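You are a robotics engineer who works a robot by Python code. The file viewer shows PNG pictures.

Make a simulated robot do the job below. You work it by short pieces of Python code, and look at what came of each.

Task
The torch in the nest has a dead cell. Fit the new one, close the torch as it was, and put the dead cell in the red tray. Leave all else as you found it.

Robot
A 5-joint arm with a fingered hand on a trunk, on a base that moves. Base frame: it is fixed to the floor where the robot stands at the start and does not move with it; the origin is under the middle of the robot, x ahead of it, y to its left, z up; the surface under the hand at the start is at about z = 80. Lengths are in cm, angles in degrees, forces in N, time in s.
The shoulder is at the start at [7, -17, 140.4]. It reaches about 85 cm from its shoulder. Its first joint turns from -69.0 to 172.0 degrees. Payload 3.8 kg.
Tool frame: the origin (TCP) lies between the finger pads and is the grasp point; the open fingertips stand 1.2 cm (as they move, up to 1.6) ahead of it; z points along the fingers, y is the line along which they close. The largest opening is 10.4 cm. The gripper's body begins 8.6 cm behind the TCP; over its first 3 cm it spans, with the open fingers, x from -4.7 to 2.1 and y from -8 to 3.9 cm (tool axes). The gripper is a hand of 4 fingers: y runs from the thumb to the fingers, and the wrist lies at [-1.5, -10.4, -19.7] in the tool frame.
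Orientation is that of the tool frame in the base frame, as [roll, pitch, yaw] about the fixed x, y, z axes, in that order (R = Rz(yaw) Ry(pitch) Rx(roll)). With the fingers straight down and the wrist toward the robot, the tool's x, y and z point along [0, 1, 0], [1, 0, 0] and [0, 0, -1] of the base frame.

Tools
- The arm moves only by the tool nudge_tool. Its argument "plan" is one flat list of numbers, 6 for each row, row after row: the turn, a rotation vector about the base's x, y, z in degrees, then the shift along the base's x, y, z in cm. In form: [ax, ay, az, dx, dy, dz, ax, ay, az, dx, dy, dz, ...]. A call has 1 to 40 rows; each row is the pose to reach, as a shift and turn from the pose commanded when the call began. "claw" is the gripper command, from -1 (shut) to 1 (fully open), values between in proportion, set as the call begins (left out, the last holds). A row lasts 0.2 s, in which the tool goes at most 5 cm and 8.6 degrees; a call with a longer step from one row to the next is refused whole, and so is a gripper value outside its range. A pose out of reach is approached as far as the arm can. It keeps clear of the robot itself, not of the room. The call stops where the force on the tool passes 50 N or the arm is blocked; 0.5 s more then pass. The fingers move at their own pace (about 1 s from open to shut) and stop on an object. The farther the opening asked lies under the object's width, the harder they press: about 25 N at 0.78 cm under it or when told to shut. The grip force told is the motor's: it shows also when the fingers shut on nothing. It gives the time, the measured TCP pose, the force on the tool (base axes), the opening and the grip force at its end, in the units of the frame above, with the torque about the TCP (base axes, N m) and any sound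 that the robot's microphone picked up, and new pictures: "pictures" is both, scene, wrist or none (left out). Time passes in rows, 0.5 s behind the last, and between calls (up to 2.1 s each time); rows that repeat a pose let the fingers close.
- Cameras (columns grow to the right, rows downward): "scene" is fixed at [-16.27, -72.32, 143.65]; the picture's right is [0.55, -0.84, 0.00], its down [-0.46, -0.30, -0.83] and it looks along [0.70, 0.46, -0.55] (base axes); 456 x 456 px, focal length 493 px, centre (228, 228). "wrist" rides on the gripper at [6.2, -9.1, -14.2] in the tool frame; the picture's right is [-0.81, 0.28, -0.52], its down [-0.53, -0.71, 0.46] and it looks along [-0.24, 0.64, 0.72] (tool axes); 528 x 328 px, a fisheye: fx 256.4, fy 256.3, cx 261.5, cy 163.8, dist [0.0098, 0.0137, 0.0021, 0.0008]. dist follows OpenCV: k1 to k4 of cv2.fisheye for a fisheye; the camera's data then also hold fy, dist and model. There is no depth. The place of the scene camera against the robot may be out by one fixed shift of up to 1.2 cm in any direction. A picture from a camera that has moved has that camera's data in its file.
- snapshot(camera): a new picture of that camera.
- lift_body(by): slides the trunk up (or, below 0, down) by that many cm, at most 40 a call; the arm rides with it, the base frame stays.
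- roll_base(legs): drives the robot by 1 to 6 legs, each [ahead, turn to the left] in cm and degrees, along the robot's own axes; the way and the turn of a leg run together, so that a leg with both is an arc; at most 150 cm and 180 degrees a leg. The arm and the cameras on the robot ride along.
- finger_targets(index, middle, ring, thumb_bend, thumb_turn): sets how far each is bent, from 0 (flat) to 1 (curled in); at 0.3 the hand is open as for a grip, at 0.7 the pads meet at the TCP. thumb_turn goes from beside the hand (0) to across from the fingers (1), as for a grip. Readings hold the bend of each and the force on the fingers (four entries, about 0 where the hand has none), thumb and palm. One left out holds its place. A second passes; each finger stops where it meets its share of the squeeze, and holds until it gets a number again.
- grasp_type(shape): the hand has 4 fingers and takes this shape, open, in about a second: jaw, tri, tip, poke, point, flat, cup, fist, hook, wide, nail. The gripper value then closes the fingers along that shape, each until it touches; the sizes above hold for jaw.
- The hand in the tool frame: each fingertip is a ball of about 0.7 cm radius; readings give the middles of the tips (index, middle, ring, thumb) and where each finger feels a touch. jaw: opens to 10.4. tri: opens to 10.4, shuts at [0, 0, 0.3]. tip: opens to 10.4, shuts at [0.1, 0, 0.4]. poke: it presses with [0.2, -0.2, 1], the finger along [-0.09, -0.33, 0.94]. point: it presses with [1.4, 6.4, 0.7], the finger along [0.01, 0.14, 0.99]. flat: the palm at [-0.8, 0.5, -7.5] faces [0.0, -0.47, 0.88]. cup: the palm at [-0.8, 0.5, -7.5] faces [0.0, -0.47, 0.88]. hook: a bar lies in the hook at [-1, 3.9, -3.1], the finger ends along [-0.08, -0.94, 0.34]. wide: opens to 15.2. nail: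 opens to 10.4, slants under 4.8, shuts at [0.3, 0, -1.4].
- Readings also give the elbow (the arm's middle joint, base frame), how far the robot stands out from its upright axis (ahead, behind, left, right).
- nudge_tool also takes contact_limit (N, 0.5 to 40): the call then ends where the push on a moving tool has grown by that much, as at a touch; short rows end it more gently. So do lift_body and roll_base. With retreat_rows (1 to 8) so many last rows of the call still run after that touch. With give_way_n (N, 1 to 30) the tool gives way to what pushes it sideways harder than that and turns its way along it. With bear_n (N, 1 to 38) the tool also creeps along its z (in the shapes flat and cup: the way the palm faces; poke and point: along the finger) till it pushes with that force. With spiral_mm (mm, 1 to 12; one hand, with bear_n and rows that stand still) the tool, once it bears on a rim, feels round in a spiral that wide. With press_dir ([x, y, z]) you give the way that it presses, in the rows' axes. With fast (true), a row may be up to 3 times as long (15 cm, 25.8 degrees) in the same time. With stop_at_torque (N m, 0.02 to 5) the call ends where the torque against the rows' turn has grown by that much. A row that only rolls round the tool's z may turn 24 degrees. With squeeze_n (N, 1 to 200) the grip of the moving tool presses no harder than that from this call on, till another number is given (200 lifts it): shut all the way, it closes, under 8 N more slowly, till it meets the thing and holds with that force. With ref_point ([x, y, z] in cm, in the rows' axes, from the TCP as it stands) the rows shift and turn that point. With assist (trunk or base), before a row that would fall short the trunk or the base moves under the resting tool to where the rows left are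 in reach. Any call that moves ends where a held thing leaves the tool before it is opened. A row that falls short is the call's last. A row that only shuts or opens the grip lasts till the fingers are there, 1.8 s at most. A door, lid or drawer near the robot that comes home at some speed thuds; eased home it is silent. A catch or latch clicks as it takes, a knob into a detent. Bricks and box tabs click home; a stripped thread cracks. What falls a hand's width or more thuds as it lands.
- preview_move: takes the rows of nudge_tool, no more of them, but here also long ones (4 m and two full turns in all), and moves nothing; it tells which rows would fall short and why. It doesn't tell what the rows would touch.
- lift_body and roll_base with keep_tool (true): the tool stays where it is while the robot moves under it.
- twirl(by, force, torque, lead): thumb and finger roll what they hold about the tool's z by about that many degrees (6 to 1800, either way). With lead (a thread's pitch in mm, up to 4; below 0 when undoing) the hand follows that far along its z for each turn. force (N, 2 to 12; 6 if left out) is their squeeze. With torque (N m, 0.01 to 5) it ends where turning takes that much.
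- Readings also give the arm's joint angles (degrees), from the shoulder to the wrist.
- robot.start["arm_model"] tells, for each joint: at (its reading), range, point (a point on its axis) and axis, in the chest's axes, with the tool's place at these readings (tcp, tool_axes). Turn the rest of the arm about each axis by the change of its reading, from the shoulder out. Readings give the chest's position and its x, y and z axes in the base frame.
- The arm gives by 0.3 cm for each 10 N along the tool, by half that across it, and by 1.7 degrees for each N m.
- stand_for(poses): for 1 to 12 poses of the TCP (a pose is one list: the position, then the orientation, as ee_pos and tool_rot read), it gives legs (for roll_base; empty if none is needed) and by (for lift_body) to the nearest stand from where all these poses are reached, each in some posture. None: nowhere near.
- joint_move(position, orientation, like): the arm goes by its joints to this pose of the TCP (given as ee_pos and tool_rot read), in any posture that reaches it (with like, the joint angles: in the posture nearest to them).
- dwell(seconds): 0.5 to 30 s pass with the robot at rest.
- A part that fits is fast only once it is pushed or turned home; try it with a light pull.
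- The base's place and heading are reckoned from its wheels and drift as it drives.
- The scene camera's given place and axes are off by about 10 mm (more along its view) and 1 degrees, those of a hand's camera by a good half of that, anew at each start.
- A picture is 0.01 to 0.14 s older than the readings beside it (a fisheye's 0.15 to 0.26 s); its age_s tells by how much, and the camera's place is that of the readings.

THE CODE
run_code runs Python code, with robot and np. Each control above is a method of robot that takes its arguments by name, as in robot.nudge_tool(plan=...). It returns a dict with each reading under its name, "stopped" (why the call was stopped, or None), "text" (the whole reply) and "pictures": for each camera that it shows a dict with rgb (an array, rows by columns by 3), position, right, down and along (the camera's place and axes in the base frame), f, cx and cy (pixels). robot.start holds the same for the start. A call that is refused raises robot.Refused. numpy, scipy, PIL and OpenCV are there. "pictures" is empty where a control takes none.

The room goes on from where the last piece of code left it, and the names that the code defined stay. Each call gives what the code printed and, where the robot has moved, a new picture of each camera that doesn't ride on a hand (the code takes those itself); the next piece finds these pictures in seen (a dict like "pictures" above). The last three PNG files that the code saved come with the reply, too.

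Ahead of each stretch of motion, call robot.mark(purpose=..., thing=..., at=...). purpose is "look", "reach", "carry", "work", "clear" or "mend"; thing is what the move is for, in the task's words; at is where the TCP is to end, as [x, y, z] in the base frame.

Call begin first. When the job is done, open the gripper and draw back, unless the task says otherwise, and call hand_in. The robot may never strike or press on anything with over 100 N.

Request:
begin()

```text
The code runs in /workdir/runs/start0.
t: 0.0
ee_pos: [40.8, -64.24, 104.83]
tool_rot: [180.0, 0.0, 90.0]
wrist_force: [-1.0, 0.0, -0.3]
torque: [0.0, 0.02, 0.0]
grip_width: 10.39
grip_force: 0.1
shape: jaw
bend: [0.3, 0.3, 0.3, 0.3, 0.97]
finger forces: [0.0, 0.1, 0.0, 0.0, 0.0, 0.0]
fingertips: [[0.59, 5.85, 0.33], [-1.11, 5.87, 0.36], [-2.77, 5.88, 0.01], [-0.04, -5.93, 0.2]]
joint angles: [-53.0, 100.6, 0.0, 62.6, 0.0, 27.4, 100.6]
elbow: [14.02, -50.28, 141.71]
trunk travel left (down, up): [-85.6, 8.4]
robot x, y, heading: [-0.14, -0.17, 0.0]
stands out: [48.4, 27.2, 30.9, 70.7]
chest position: [0.09, 0.05, 140.31]
chest axes: [[1.0, 0.0, 0.0], [0.0, 1.0, 0.0003], [0.0, -0.0003, 1.0]]
at 0 s; pictures: scene
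```

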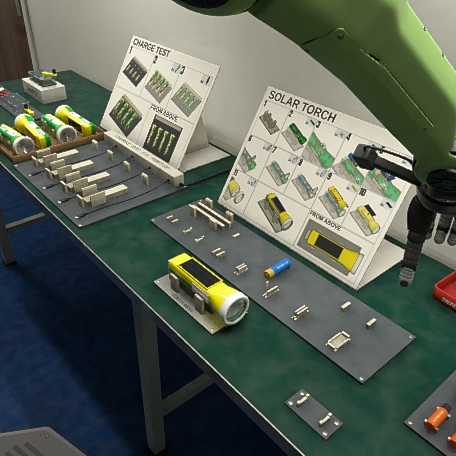

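```python
import numpy as np, cv2, json
from PIL import Image
print(robot.start.keys())
for k,v in robot.start.items():
    if k not in('pictures',): print(k, v)
s=robot.snapshot(camera='scene'); w=robot.snapshot(camera='wrist')
print(s.keys())
for r in (s,w):
    for k,v in r['pictures'].items():
        print(k,{a:b for a,b in v.items() if a!='rgb'})
S=s['pictures']['scene']; W=w['pictures']['wrist']
Image.fromarray(S['rgb']).resize((1368,1368),Image.LANCZOS).save('s.png')
Image.fromarray(W['rgb']).resize((1584,984),Image.LANCZOS).save('w.png')
```

```text
dict_keys(['stopped', 'text', 't', 'ee_pos', 'tool_rot', 'wrist_force', 'torque', 'grip_width', 'grip_force', 'shape', 'bend', 'finger forces', 'fingertips', 'joint angles', 'elbow', 'trunk travel left (down, up)', 'robot x, y, heading', 'stands out', 'chest position', 'chest axes', 'pictures', 'arm_model'])
stopped None
text t: 0.0
ee_pos: [40.8, -64.24, 104.83]
tool_rot: [180.0, 0.0, 90.0]
wrist_force: [-1.0, 0.0, -0.3]
torque: [0.0, 0.02, 0.0]
grip_width: 10.39
grip_force: 0.1
shape: jaw
bend: [0.3, 0.3, 0.3, 0.3, 0.97]
finger forces: [0.0, 0.1, 0.0, 0.0, 0.0, 0.0]
fingertips: [[0.59, 5.85, 0.33], [-1.11, 5.87, 0.36], [-2.77, 5.88, 0.01], [-0.04, -5.93, 0.2]]
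joint angles: [-53.0, 100.6, 0.0, 62.6, 0.0, 27.4, 100.6]
elbow: [14.02, -50.28, 141.71]
trunk travel left (down, up): [-85.6, 8.4]
robot x, y, heading: [-0.14, -0.17, 0.0]
stands out: [48.4, 27.2, 30.9, 70.7]
chest position: [0.09, 0.05, 140.31]
chest axes: [[1.0, 0.0, 0.0], [0.0, 1.0, 0.0003], [0.0, -0.0003, 1.0]]
t 0.0
ee_pos [40.8, -64.24, 104.83]
tool_rot [180.0, 0.0, 90.0]
wrist_force [-1.0, 0.0, -0.3]
torque [0.0, 0.02, 0.0]
grip_width 10.39
grip_force 0.1
shape jaw
bend [0.3, 0.3, 0.3, 0.3, 0.97]
finger forces [0.0, 0.1, 0.0, 0.0, 0.0, 0.0]
fingertips [[0.59, 5.85, 0.33], [-1.11, 5.87, 0.36], [-2.77, 5.88, 0.01], [-0.04, -5.93, 0.2]]
joint angles [-53.0, 100.6, 0.0, 62.6, 0.0, 27.4, 100.6]
elbow [14.02, -50.28, 141.71]
trunk travel left (down, up) [-85.6, 8.4]
robot x, y, heading [-0.14, -0.17, 0.0]
stands out [48.4, 27.2, 30.9, 70.7]
chest position [0.09, 0.05, 140.31]
chest axes [[1.0, 0.0, 0.0], [0.0, 1.0, 0.0003], [0.0, -0.0003, 1.0]]
arm_model {'at': [-53.0, 100.58, 0.0, 62.6, 0.0, 27.4, 100.57], 'range': [[-66.0, 170.0], [-23.0, 147.0], [0.0, 0.0], [2.0, 144.0], [0.0, 0.0], [-115.0, 115.0], [-172.0, 172.0]], 'point': [[7.0, -10.0, 0.01], [7.0, -16.91, 0.01], [8.49, -26.92, 1.14], [13.76, -50.29, 1.41], [18.78, -56.98, -3.18], [30.38, -65.7, -15.86], [33.69, -65.71, -20.26]], 'axis': [[0.0, -1.0, 0.0003], [-0.6019, 0.0003, 0.7986], [0.0, 0.0, 0.0], [0.785, 0.1838, 0.5916], [0.0, 0.0, 0.0], [0.785, 0.1838, 0.5916], [0.6019, -0.0002, -0.7986]], 'slides': [False, False, False, False, False, False, False], 'tcp': [40.83, -64.21, -35.59], 'tool_axes': [[-0.0001, 1.0, -0.0004], [1.0, 0.0001, 0.0], [0.0, -0.0004, -1.0]]}
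dict_keys(['stopped', 'text', 'taken', 'pictures'])
scene {'position': array([-16.27, -72.32, 143.65]), 'right': array([ 0.5491, -0.8358,  0.    ]), 'down': array([-0.4617, -0.3033, -0.8336]), 'along': array([ 0.6967,  0.4577, -0.5524]), 'f': 493.3, 'cx': 228.0, 'cy': 228.0, 'age_s': 0.104}
wrist {'position': array([ 31.62, -58.  , 118.85]), 'right': array([ 0.2735, -0.8104,  0.5182]), 'down': array([-0.7139, -0.5321, -0.4552]), 'along': array([ 0.6447, -0.2455, -0.7241]), 'f': 256.4, 'cx': 261.5, 'cy': 163.8, 'fy': 256.3, 'dist': array([0.0098, 0.0137, 0.0021, 0.0008]), 'model': 'fisheye', 'age_s': 0.253}
at 0 s; pictures: s.png, w.png
```

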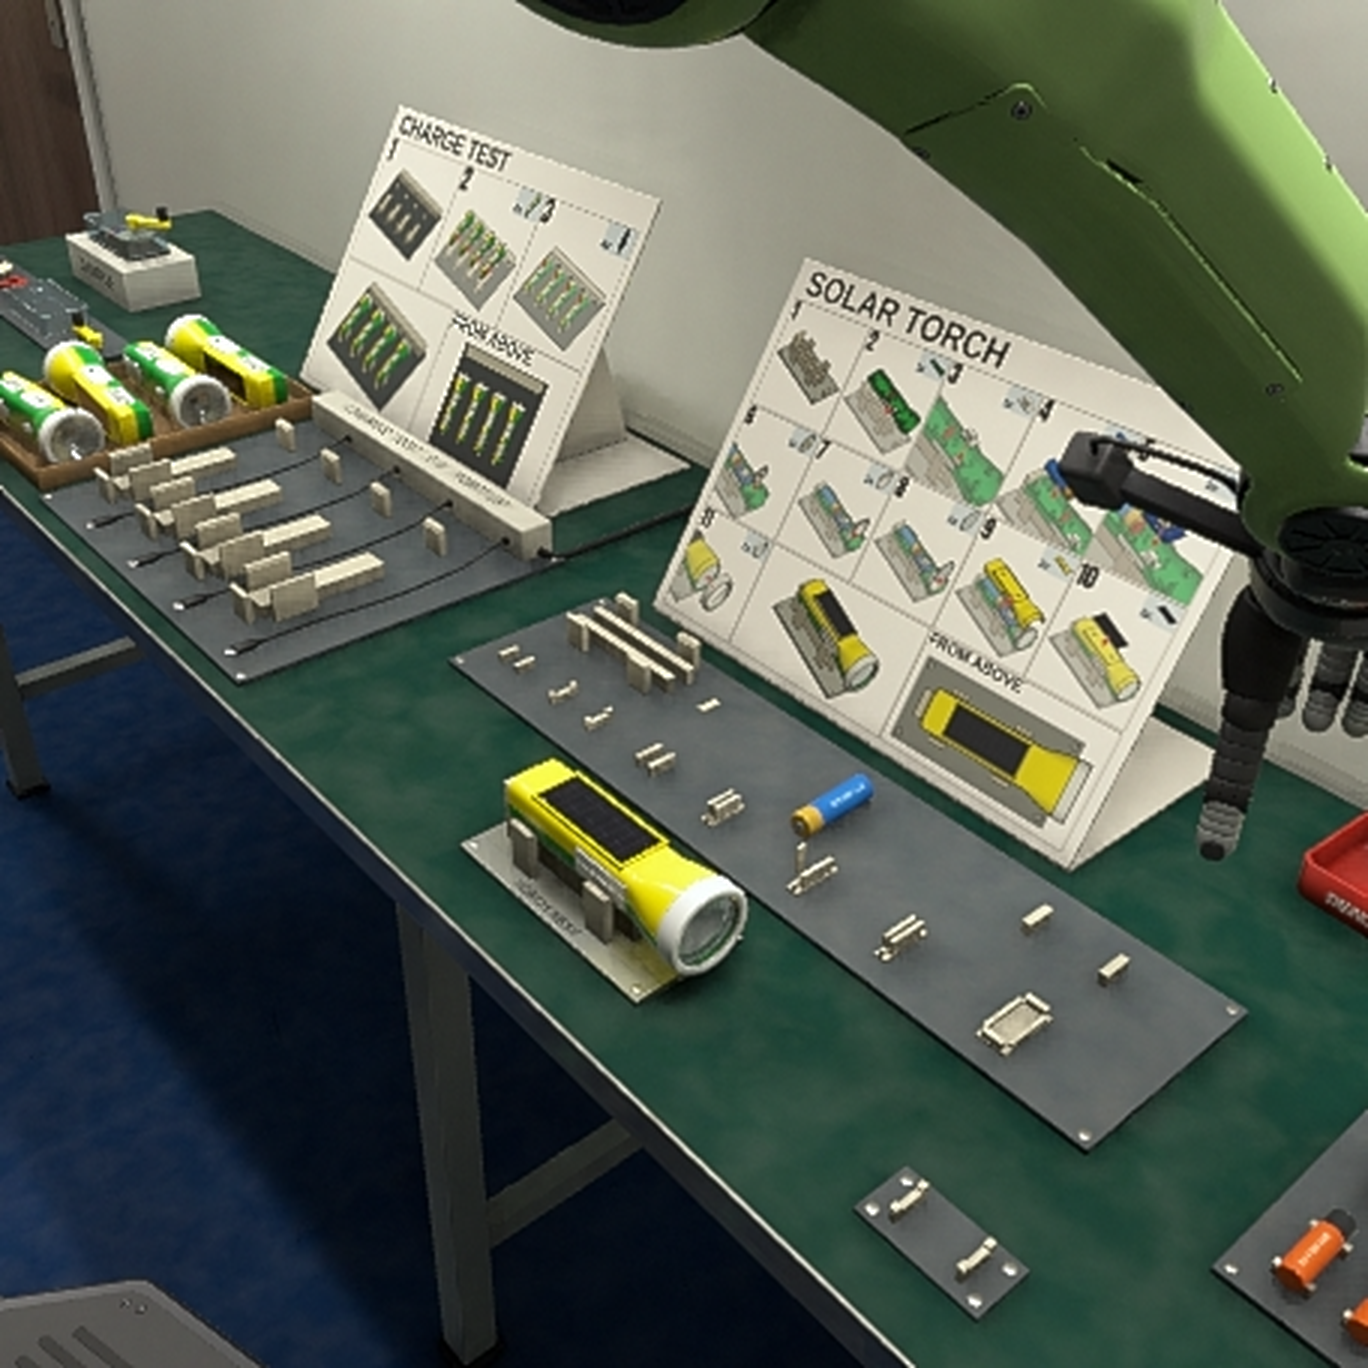

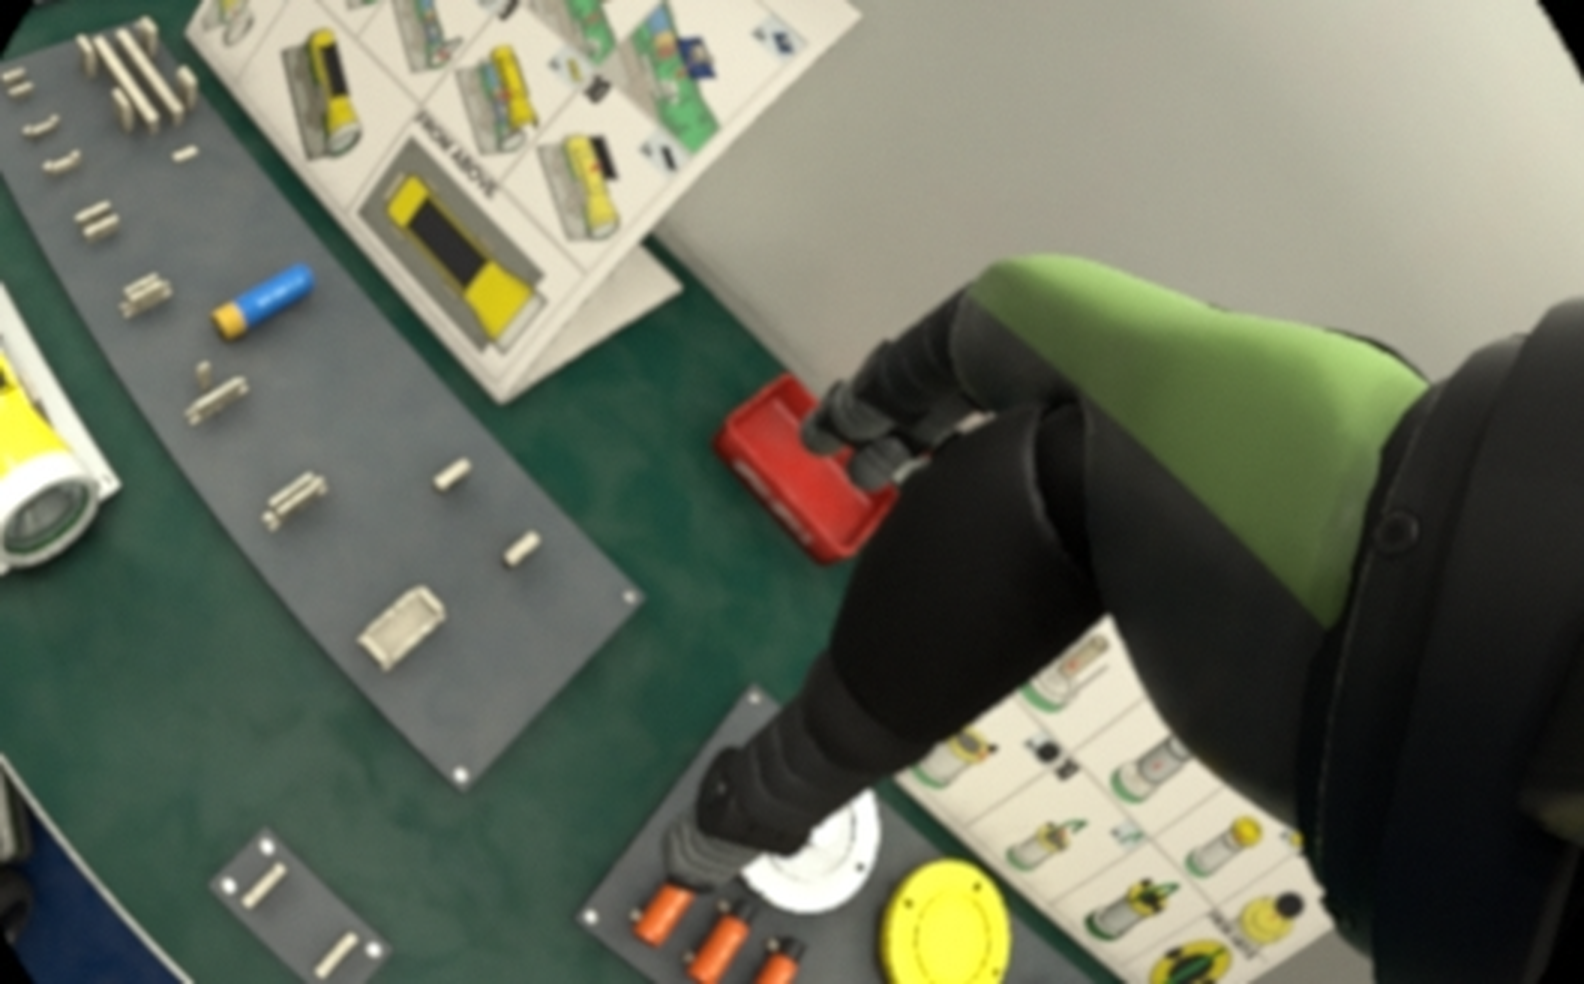

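```python
def avg(cam,n=6):
    ims=[];P=None
    for i in range(n):
        P=robot.snapshot(camera=cam)['pictures'][cam]; ims.append(P['rgb'].astype(np.float32))
    P=dict(P); P['rgb']=np.mean(ims,0).clip(0,255).astype(np.uint8); P['f32']=np.mean(ims,0)
    return P
def crop(P,x0,y0,x1,y1,name,scale=None,grid=False):
    im=Image.fromarray(P['rgb']).crop((x0,y0,x1,y1))
    if scale is None: scale=max(1,int(1300/max(x1-x0,y1-y0)))
    im=im.resize(((x1-x0)*scale,(y1-y0)*scale),Image.BICUBIC)
    a=np.array(im)
    if grid:
        for x in range((x0//10+1)*10,x1,10):
            X=int((x-x0)*scale); cv2.line(a,(X,0),(X,8),(255,255,0),1); cv2.putText(a,str(x),(X-12,22),cv2.FONT_HERSHEY_SIMPLEX,0.4,(255,255,0),1)
        for y in range((y0//10+1)*10,y1,10):
            Y=int((y-y0)*scale); cv2.line(a,(0,Y),(8,Y),(255,255,0),1); cv2.putText(a,str(y),(10,Y+4),cv2.FONT_HERSHEY_SIMPLEX,0.4,(255,255,0),1)
    Image.fromarray(a).save(name); return scale
S0=avg('scene',8); W0=avg('wrist',6)
print(crop(S0,210,80,420,295,'a.png'))
print(crop(S0,145,240,260,340,'b.png',grid=True))
print(crop(W0,50,0,290,140,'c.png'))
```

```text
6
11
5
at 0 s; pictures: a.png, b.png, c.png
```

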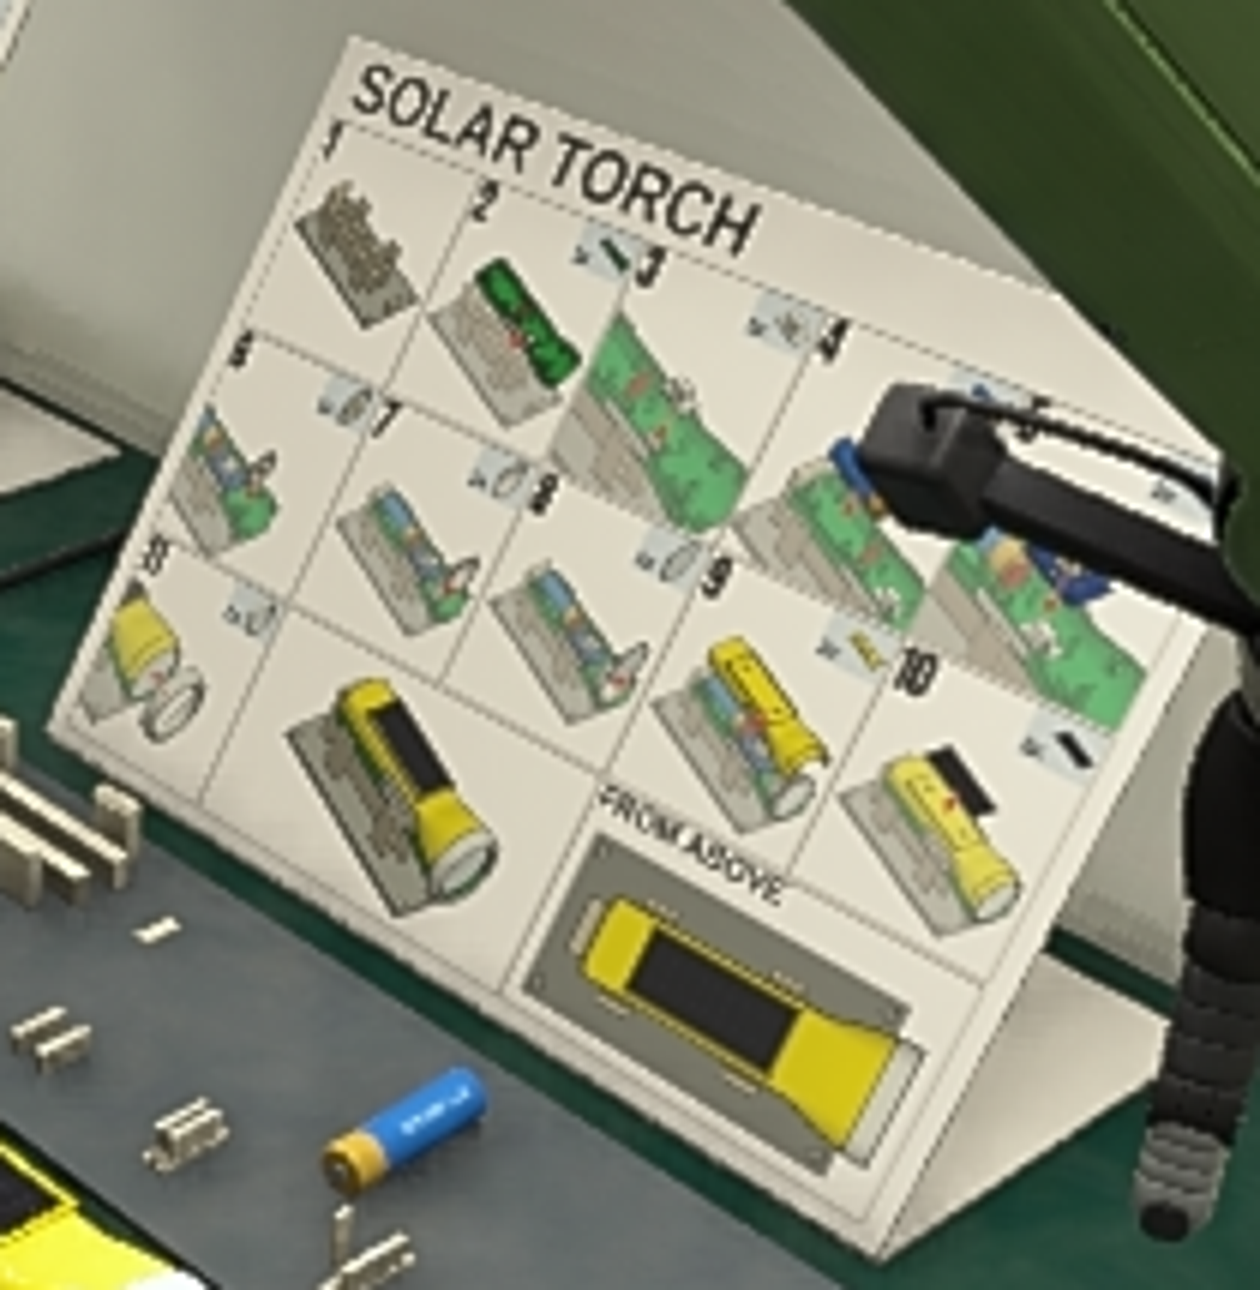

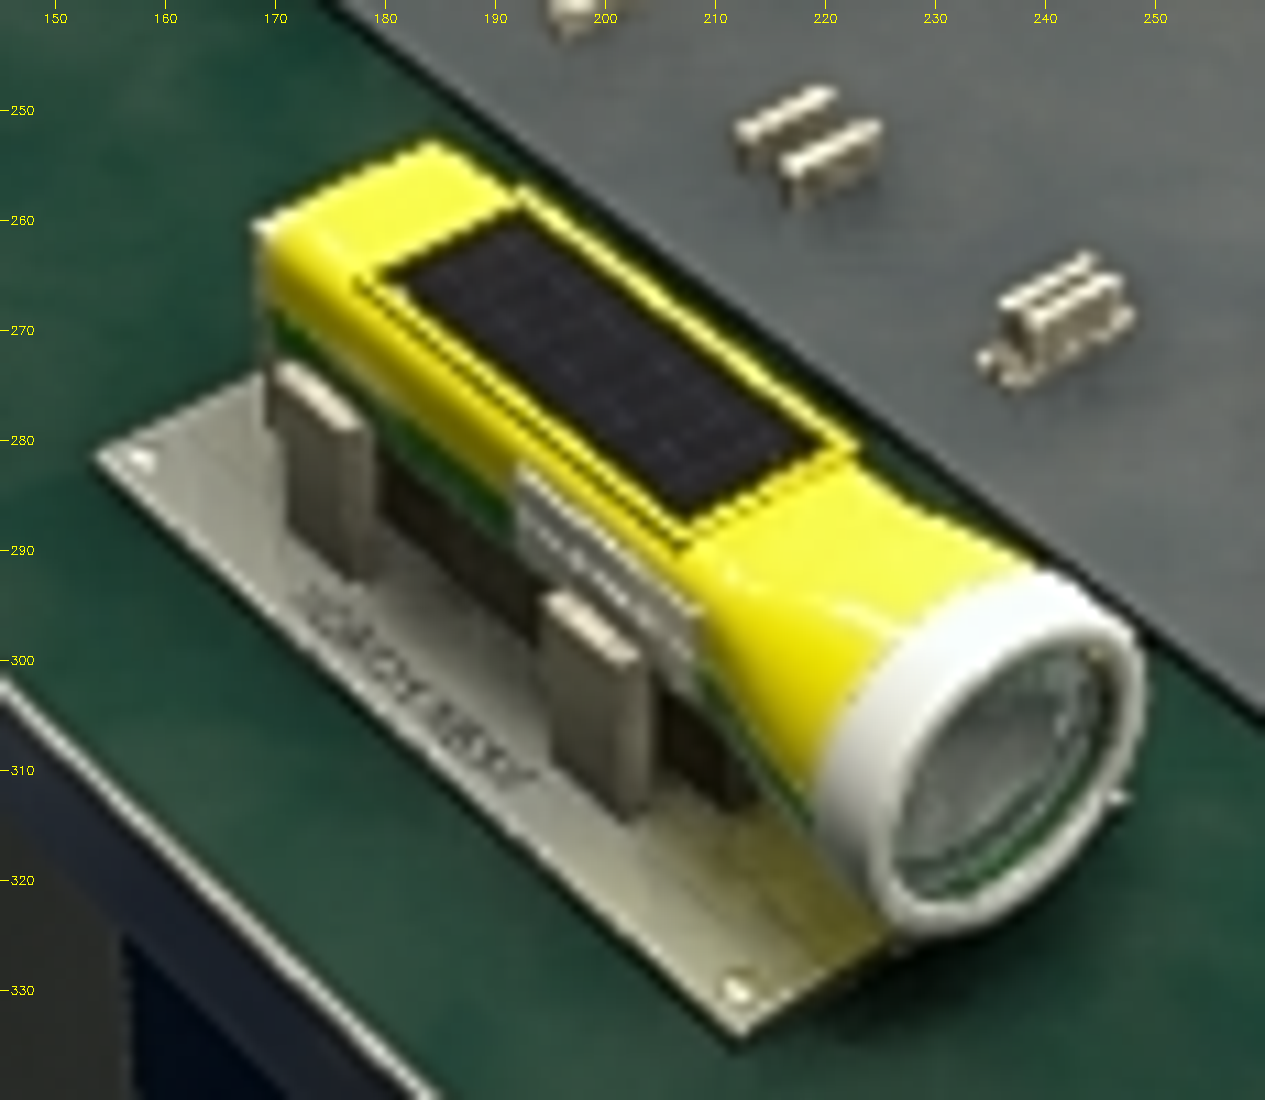

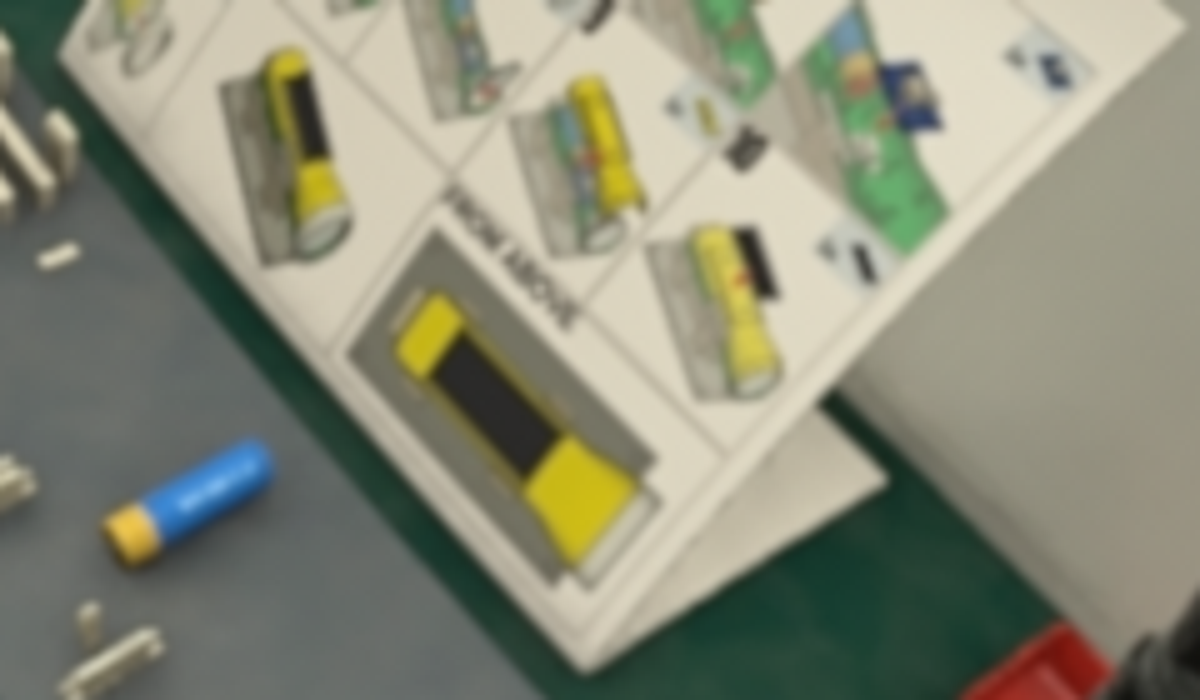

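```python
from scipy.spatial.transform import Rotation as Rot
def ray(P,u,v):
    if P.get('model')=='fisheye':
        K=np.array([[P['f'],0,P['cx']],[0,P['fy'],P['cy']],[0,0,1.]])
        x=(u-P['cx'])/P['f']; y=(v-P['cy'])/P['fy']; td=np.hypot(x,y); th=td; k=P['dist']
        for i in range(20):
            th=td/(1+k[0]*th**2+k[1]*th**4+k[2]*th**6+k[3]*th**8)
        d=np.array([np.sin(th)*x/max(td,1e-9),np.sin(th)*y/max(td,1e-9),np.cos(th)])
    else:
        d=np.array([(u-P['cx'])/P['f'],(v-P['cy'])/P['f'],1.])
    d=d[0]*np.array(P['right'])+d[1]*np.array(P['down'])+d[2]*np.array(P['along'])
    return np.array(P['position'],float),d/np.linalg.norm(d)
def onz(P,u,v,z):
    o,d=ray(P,u,v); return o+d*(z-o[2])/d[2]
def proj(P,X):
    X=np.atleast_2d(np.array(X,float))-np.array(P['position'])
    c=np.stack([X@P['right'],X@P['down'],X@P['along']],1)
    if P.get('model')=='fisheye':
        r=np.hypot(c[:,0],c[:,1]); th=np.arctan2(r,c[:,2]); k=P['dist']
        td=th*(1+k[0]*th**2+k[1]*th**4+k[2]*th**6+k[3]*th**8)
        return np.stack([P['cx']+P['f']*td*c[:,0]/np.maximum(r,1e-9),P['cy']+P['fy']*td*c[:,1]/np.maximum(r,1e-9)],1)
    return np.stack([P['cx']+P['f']*c[:,0]/c[:,2],P['cy']+P['f']*c[:,1]/c[:,2]],1)
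def tri(obs):
    A=np.zeros((3,3));b=np.zeros(3);R=[]
    for P,u,v in obs:
        o,d=ray(P,u,v); M=np.eye(3)-np.outer(d,d); A+=M;b+=M@o;R.append((o,M))
    X=np.linalg.solve(A,b); return X,[np.linalg.norm(M@(X-o)) for o,M in R]
np.set_printoptions(precision=2,suppress=True,linewidth=150)
pairs={'mat screw near right':((1085,1135),(461,775)),'mat screw far right':((1232,1010),(630,597)),
'small1':((907,1182),(267,847)),'small2':((873,1209),(229,886)),'small3':((1010,1270),(374,949)),'mat2':((1230,1269),(590,916)),
'cell +':((800,826),(222,325)),'card corner':((1070,868),(503,404))}
for k,(a,b) in pairs.items():
    X,e=tri([(S0,a[0]/3,a[1]/3),(W0,b[0]/3,b[1]/3)]); print(k,X,np.array(e),onz(S0,a[0]/3,a[1]/3,80.4),onz(W0,b[0]/3,b[1]/3,80.4))
for k,(u,v,z) in {'nest c1':(153.5,281.5,80.4),'nest c2':(212.3,334,80.4),'nest c3':(247.5,312.3,80.4),'bezel ctr':(236,311,84),'panel1':(179,265,86),'panel2':(192.5,259,86),'panel3':(220,280.5,86),'panel4':(207,287.5,86)}.items():
    print(k,onz(S0,u,v,z))
print('tray',onz(W0,800/3,470/3,81))
def ortho(P,x0,x1,y0,y1,z,res,name=None):
    # picture: up = +x, left = +y
    xs=np.arange(x1,x0,-1/res); ys=np.arange(y1,y0,-1/res)
    Y,X=np.meshgrid(ys,xs); pts=np.stack([X.ravel(),Y.ravel(),np.full(X.size,z)],1)
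    uv=proj(P,pts).astype(np.float32)-0.5
    im=cv2.remap(P['rgb'],uv[:,0].reshape(X.shape),uv[:,1].reshape(X.shape),cv2.INTER_CUBIC)
    st=5 if res<30 else 1
    for x in range(int(np.ceil(x0/st)*st),int(x1),st):
        r=int((x1-x)*res); cv2.line(im,(0,r),(10,r),(255,255,0),1); cv2.putText(im,str(x),(12,r+4),cv2.FONT_HERSHEY_SIMPLEX,0.4,(255,255,0),1)
    for y in range(int(np.ceil(y0/st)*st),int(y1),st):
        c=int((y1-y)*res); cv2.line(im,(c,0),(c,10),(255,255,0),1); cv2.putText(im,str(y),(c-10,22),cv2.FONT_HERSHEY_SIMPLEX,0.4,(255,255,0),1)
    if name: Image.fromarray(im).save(name)
    return im
ortho(S0,20,85,-85,10,80.4,14,'a.png'); ortho(W0,20,85,-85,10,80.4,14,'b.png');
```

```text
mat screw near right [ 39.25 -61.11  79.97] [0.28 0.28] [ 39.01 -61.43  80.4 ] [ 39.07 -60.82  80.4 ]
mat screw far right [ 53.42 -65.02  79.22] [0.22 0.22] [ 52.33 -65.33  80.4 ] [ 52.64 -64.63  80.4 ]
small1 [ 31.36 -54.55  80.03] [0.23 0.23] [ 31.12 -54.88  80.4 ] [ 31.31 -54.35  80.4 ]
small2 [ 28.85 -53.87  80.15] [0.23 0.23] [ 28.7  -54.17  80.4 ] [ 28.82 -53.67  80.4 ]
small3 [ 29.6  -60.98  79.77] [0.25 0.25] [ 29.23 -61.32  80.4 ] [ 29.56 -60.7   80.4 ]
mat2 [ 35.73 -69.99  79.49] [0.22 0.22] [ 35.14 -70.21  80.4 ] [ 35.54 -69.5   80.4 ]
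cell + [ 51.98 -36.49  81.71] [0.23 0.23] [ 53.29 -36.    80.4 ] [ 52.77 -35.46  80.4 ]
card corner [ 59.82 -52.42  79.77] [0.26 0.26] [ 59.17 -52.85  80.4 ] [ 59.27 -52.27  80.4 ]
nest c1 [ 39.2 -18.1  80.4]
nest c2 [ 33.88 -36.08  80.4 ]
nest c3 [ 41.94 -38.38  80.4 ]
bezel ctr [ 37.81 -38.47  84.  ]
panel1 [ 40.69 -23.76  86.  ]
panel2 [ 43.61 -24.77  86.  ]
panel3 [ 41.16 -32.85  86.  ]
panel4 [ 38.26 -32.    86.  ]
tray [ 67.8  -71.34  81.  ]
at 0 s; pictures: a.png, b.png
```

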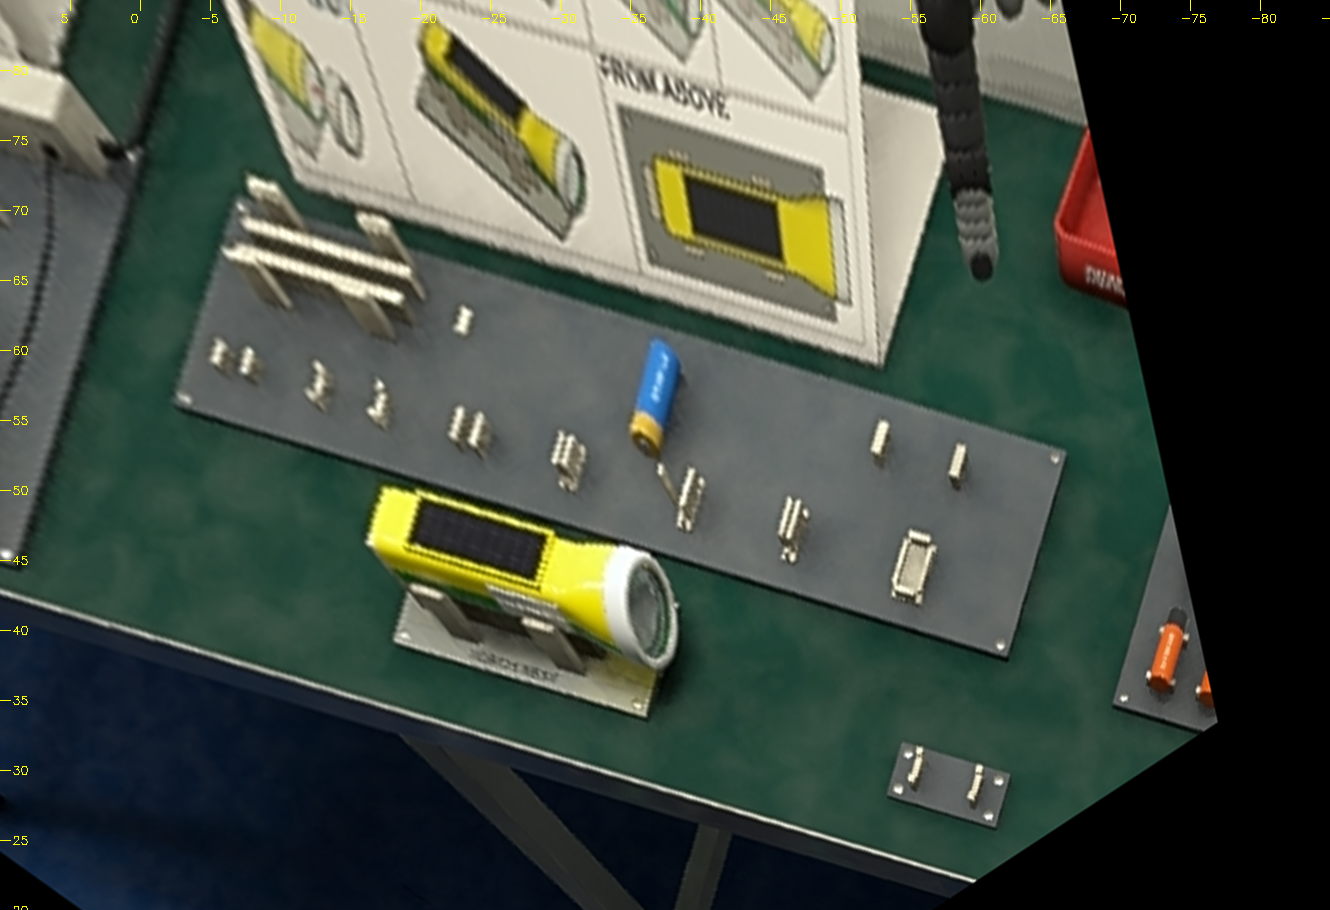

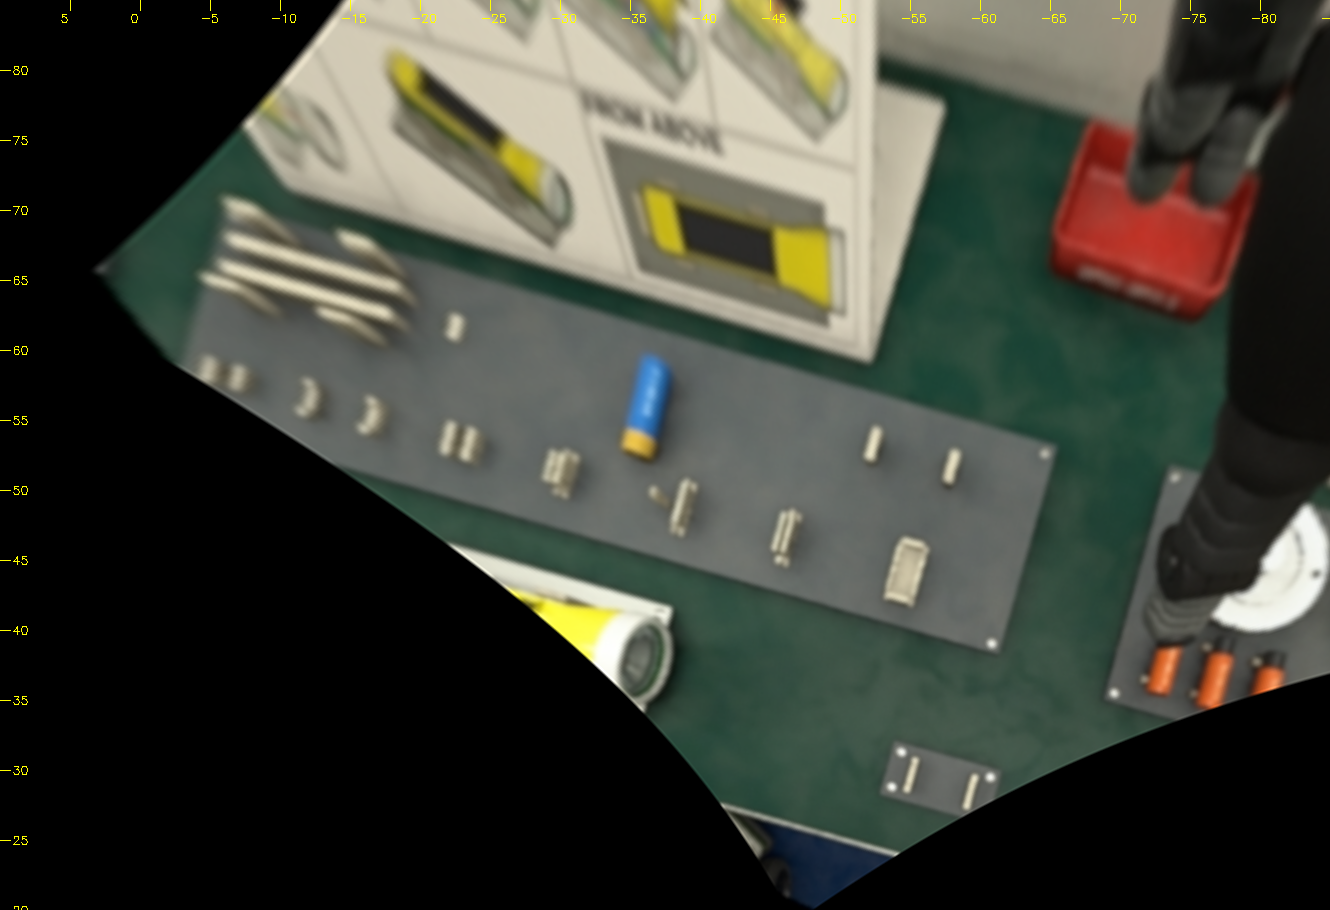

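```python
AM=robot.start['arm_model']
JI=[0,1,3,5,6]
q0=np.array(AM['at']); PT=np.array(AM['point']); AX=np.array(AM['axis']); RG=np.array(AM['range'])
T0=np.array(AM['tcp']); R0=np.array(AM['tool_axes']).T
def fk(q5,chest=(0.09,0.05,140.31),hd=0,full=False):
    R=np.eye(3); t=np.zeros(3); pts=[]
    for j,q in zip(JI,q5):
        pts.append(R@PT[j]+t)
        a=AX[j]/np.linalg.norm(AX[j]); Rj=Rot.from_rotvec(a*np.radians(q-q0[j])).as_matrix()
        t=t+R@(PT[j]-Rj@PT[j]); R=R@Rj
    Rb=Rot.from_euler('z',hd,degrees=True).as_matrix()
    p=Rb@(R@T0+t)+np.array(chest); Rt=Rb@R@R0
    if full: return p,Rt,[Rb@x+np.array(chest) for x in pts]
    return p,Rt
print(fk(q0[JI],full=True))
from scipy.optimize import least_squares
def ik(p,R,base=(0.09,0.05),hd=0,x0=None,zlim=(54.8,148.7)):
    x0=np.r_[q0[JI],140.31] if x0 is None else np.array(x0,float)
    lo=np.r_[RG[JI,0],zlim[0]];hi=np.r_[RG[JI,1],zlim[1]]
    def f(x):
        pp,RR=fk(x[:5],(base[0],base[1],x[5]),hd)
        return np.r_[pp-p,np.degrees(Rot.from_matrix(RR@R.T).as_rotvec())*0.3]
    r=least_squares(f,np.clip(x0,lo+1e-3,hi-1e-3),bounds=(lo,hi))
    return r.x,np.linalg.norm(r.fun)
def Rdown(yaw): return Rot.from_euler('xyz',[180,0,yaw],degrees=True).as_matrix()
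for name,p in {'bezel':[38,-37.5,84.5],'bezel+10':[38,-37.5,94.5],'shell':[40.5,-28,85],'cell in':[41.5,-24,84],'cell':[55,-37,81.5],'tray':[67,-71,86]}.items():
    for yaw in (-16,14,44,74,104,134,164):
        x,e=ik(np.array(p),Rdown(yaw)); print(name,yaw,x,round(e,2))
```

```text
(array([ 40.92, -64.16, 104.72]), array([[-0.,  1.,  0.],
       [ 1.,  0., -0.],
       [-0.,  0., -1.]]), [array([  7.09,  -9.95, 140.32]), array([  7.09, -16.86, 140.32]), array([ 13.85, -50.24, 141.72]), array([ 30.47, -65.65, 124.45]), array([ 33.78, -65.66, 120.05])])
bezel -16 [  -0.01   28.87  108.52 -115.    103.75  129.69] 2.44
bezel 14 [-65.3  111.14 131.36 -68.31 172.   123.62] 7.67
bezel 44 [-66.   118.5  128.26 -61.73 157.55 124.38] 2.81
bezel 74 [-57.28 108.35 124.79 -44.84 121.53 124.26] 0.0
bezel 104 [-52.57  98.49 114.53 -16.04  87.33 125.78] 0.0
bezel 134 [-54.45 104.99 103.97  11.7   68.92 125.07] 0.0
bezel 164 [-58.06 115.95  94.72  35.35  52.21 122.89] 0.0
bezel+10 -16 [  -0.01   28.87  108.52 -115.    103.75  139.69] 2.44
bezel+10 14 [-65.3  111.14 131.36 -68.31 172.   133.62] 7.67
bezel+10 44 [-66.   118.5  128.26 -61.72 157.55 134.38] 2.81
bezel+10 74 [-57.28 108.35 124.79 -44.84 121.53 134.26] 0.0
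bezel+10 104 [-52.57  98.49 114.53 -16.04  87.33 135.78] 0.0
bezel+10 134 [-54.45 104.99 103.97  11.7   68.92 135.07] 0.0
bezel+10 164 [-58.06 115.95  94.72  35.35  52.21 132.89] 0.0
shell -16 [-51.5   88.51 144.   -73.02 172.   119.11] 15.97
shell 14 [-58.26 115.26 143.33 -72.03 172.   118.49] 10.87
shell 44 [-66.   136.02 136.15 -65.24 172.   121.78] 5.15
shell 74 [-66.   143.6  133.05 -58.22 157.44 122.63] 0.22
shell 104 [-49.01 119.62 131.52 -31.86 108.72 118.81] 0.0
shell 134 [-47.61 117.59 120.85  -2.68  83.02 119.13] 0.0
shell 164 [-47.66 125.65 110.99  24.43  65.37 116.82] 0.0
cell in -16 [-50.96  89.66 144.   -66.98 172.   117.84] 17.77
cell in 14 [-55.9  117.66 144.   -66.91 172.   116.53] 12.57
cell in 44 [-61.23 138.96 140.37 -64.45 172.   117.9 ] 6.74
cell in 74 [-59.94 147.   138.01 -57.46 160.53 117.97] 1.66
cell in 104 [-45.79 133.44 136.84 -35.25 122.78 113.94] 0.0
cell in 134 [-41.79 126.25 127.19  -5.94  92.99 113.47] 0.0
cell in 164 [-38.53 132.01 117.12  24.05  74.9  109.72] 0.0
cell -16 [-43.9  104.39 125.   -58.12 172.   110.63] 19.07
cell 14 [-55.53 126.02 113.82 -43.77 172.   114.21] 12.73
cell 44 [-66.   140.42 102.25 -32.13 172.   118.96] 5.73
cell 74 [-66.   144.59  98.24 -23.42 158.39 118.95] 0.29
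cell 104 [-45.87 133.17  97.75   3.78 122.5  108.02] 0.0
cell 134 [-34.08 135.03  83.12  43.17 103.53  94.83] 0.0
cell 164 [-34.25 140.56  73.81  64.61  81.92  90.17] 2.72
tray -16 [-61.41 124.61  49.36  -0.51 172.   104.04] 19.41
tray 14 [-66.   129.3   34.19  18.5  172.   100.83] 11.99
tray 44 [-66.   131.92  25.23  30.37 168.79  96.49] 6.97
tray 74 [-66.   133.68  22.77  35.71 147.66  95.81] 6.94
tray 104 [-62.3  134.11  24.81  41.94 122.37  94.91] 10.23
tray 134 [-59.36 133.87  27.49  50.12  93.49  95.18] 13.69
tray 164 [-63.62 134.82  25.05  60.61  62.71  98.17] 16.27
at 0 s; pictures: none, as the robot has not moved
```

```python
import time
def fkv(Q):
    # vectorised FK, Q (n,5) -> p (chest axes), R
    n=len(Q); R=np.tile(np.eye(3),(n,1,1)); t=np.zeros((n,3)); pts=[]
    for i,j in enumerate(JI):
        pts.append(R@PT[j]+t)
        a=AX[j]/np.linalg.norm(AX[j]); Rj=Rot.from_rotvec(np.outer(np.radians(Q[:,i]-q0[j]),a)).as_matrix()
        t=t+np.einsum('nij,nj->ni',R,PT[j]-Rj@PT[j]); R=R@Rj
    return R@T0+t,R@R0,pts
# for given orientation: choose J1,J2 s.t. elbow axis is perpendicular to roll axis -> 2-dim family (J1, elbow)
a7_tool=R0.T@(AX[6]/np.linalg.norm(AX[6])); print('roll axis in tool',a7_tool)
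def family(Rt,step=2):
    a=Rt@a7_tool; out=[]
    for j1 in np.arange(-66,170,step):
        j2=np.arange(-23,147.1,0.5)
        R1=Rot.from_rotvec(AX[0]*np.radians(j1-q0[0])).as_matrix()
        R2=Rot.from_rotvec(np.outer(np.radians(j2-q0[1]),AX[1]/np.linalg.norm(AX[1]))).as_matrix()
        e=(R1@R2)@AX[3]; d=e@a
        for i in np.where(d[:-1]*d[1:]<0)[0]:
            jj=j2[i]+0.5*d[i]/(d[i]-d[i+1]); R12=R1@Rot.from_rotvec(AX[1]/np.linalg.norm(AX[1])*np.radians(jj-q0[1])).as_matrix()
            al=R12.T@a; e0=AX[3]/np.linalg.norm(AX[3]); a0=AX[6]/np.linalg.norm(AX[6])
            ang=np.degrees(np.arctan2(np.cross(a0,al)@e0,a0@al))
            Rr=(R12@Rot.from_rotvec(e0*np.radians(ang)).as_matrix()).T@Rt@R0.T
            j7=q0[6]+np.degrees(Rot.from_matrix(Rr).as_rotvec()@a0); j7=(j7+180)%360-180
            if abs(j7)>172: continue
            for j4 in np.arange(2,144,step):
                j6=q0[5]+ang-(j4-q0[3]); j6=(j6+180)%360-180
                if abs(j6)<=115: out.append([j1,jj,j4,j6,j7])
    return np.array(out)
import matplotlib; matplotlib.use('Agg'); import matplotlib.pyplot as plt
fig,axs=plt.subplots(2,4,figsize=(18,10))
for ax,yaw in zip(axs.ravel(),(-20,0,15,30,45,75,105,135)):
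    Q=family(Rdown(yaw)); 
    if len(Q)==0: continue
    p,R,_=fkv(Q); zc=84-p[:,2]; m=(zc<148.7)&(zc>90)
    sc=ax.scatter(-p[m,1],p[m,0],c=zc[m],s=10,vmin=90,vmax=150,cmap='jet'); ax.set_title(f'yaw {yaw}'); ax.set_xlim(-20,110); ax.set_ylim(-50,90); ax.set_aspect('equal'); ax.grid()
plt.colorbar(sc); plt.tight_layout(); plt.savefig('a.png',dpi=80)
```

```text
roll axis in tool [0.  0.6 0.8]
Traceback (most recent call last):
  File "code5", line 30, in <module>
    import matplotlib; matplotlib.use('Agg'); import matplotlib.pyplot as plt
    ^^^^^^^^^^^^^^^^^
ModuleNotFoundError: No module named 'matplotlib'
at 0 s; pictures: none, as the robot has not moved
```

```python
def reachmap(Rs,names,z=84,name='a.png'):
    tiles=[]
    for Rt,nm in zip(Rs,names):
        im=np.full((420,390,3),255,np.uint8)
        f=lambda x,y:(int((-y+20)*3),int((90-x)*3))
        for x in range(-40,91,20): cv2.line(im,f(x,20),f(x,-110),(200,200,200),1); cv2.putText(im,str(x),f(x,19),0,0.4,(0,0,0),1)
        for y in range(-100,21,20): cv2.line(im,f(-50,y),f(90,y),(200,200,200),1); cv2.putText(im,str(y),f(-48,y),0,0.4,(0,0,0),1)
        Q=family(Rt)
        if len(Q):
            p,R,_=fkv(Q); zc=z-p[:,2]; m=(zc<148.7)&(zc>90)
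            for pp,zz in zip(p[m],zc[m]):
                c=cv2.applyColorMap(np.uint8([[(zz-90)/60*255]]),cv2.COLORMAP_JET)[0,0][::-1]
                cv2.circle(im,f(pp[0],pp[1]),2,tuple(int(k) for k in c),-1)
        cv2.circle(im,f(0,0),75,(0,0,0),1); cv2.putText(im,nm,(100,15),0,0.6,(0,0,0),2); tiles.append(im)
    while len(tiles)%4: tiles.append(np.full((420,390,3),255,np.uint8))
    Image.fromarray(np.vstack([np.hstack(tiles[i:i+4]) for i in range(0,len(tiles),4)])).save(name)
ys=(-30,-15,0,15,30,45,60,75,90,105,135,165)
reachmap([Rdown(y) for y in ys],[f'yaw {y}' for y in ys])
```

```text
at 0 s; pictures: a.png
```

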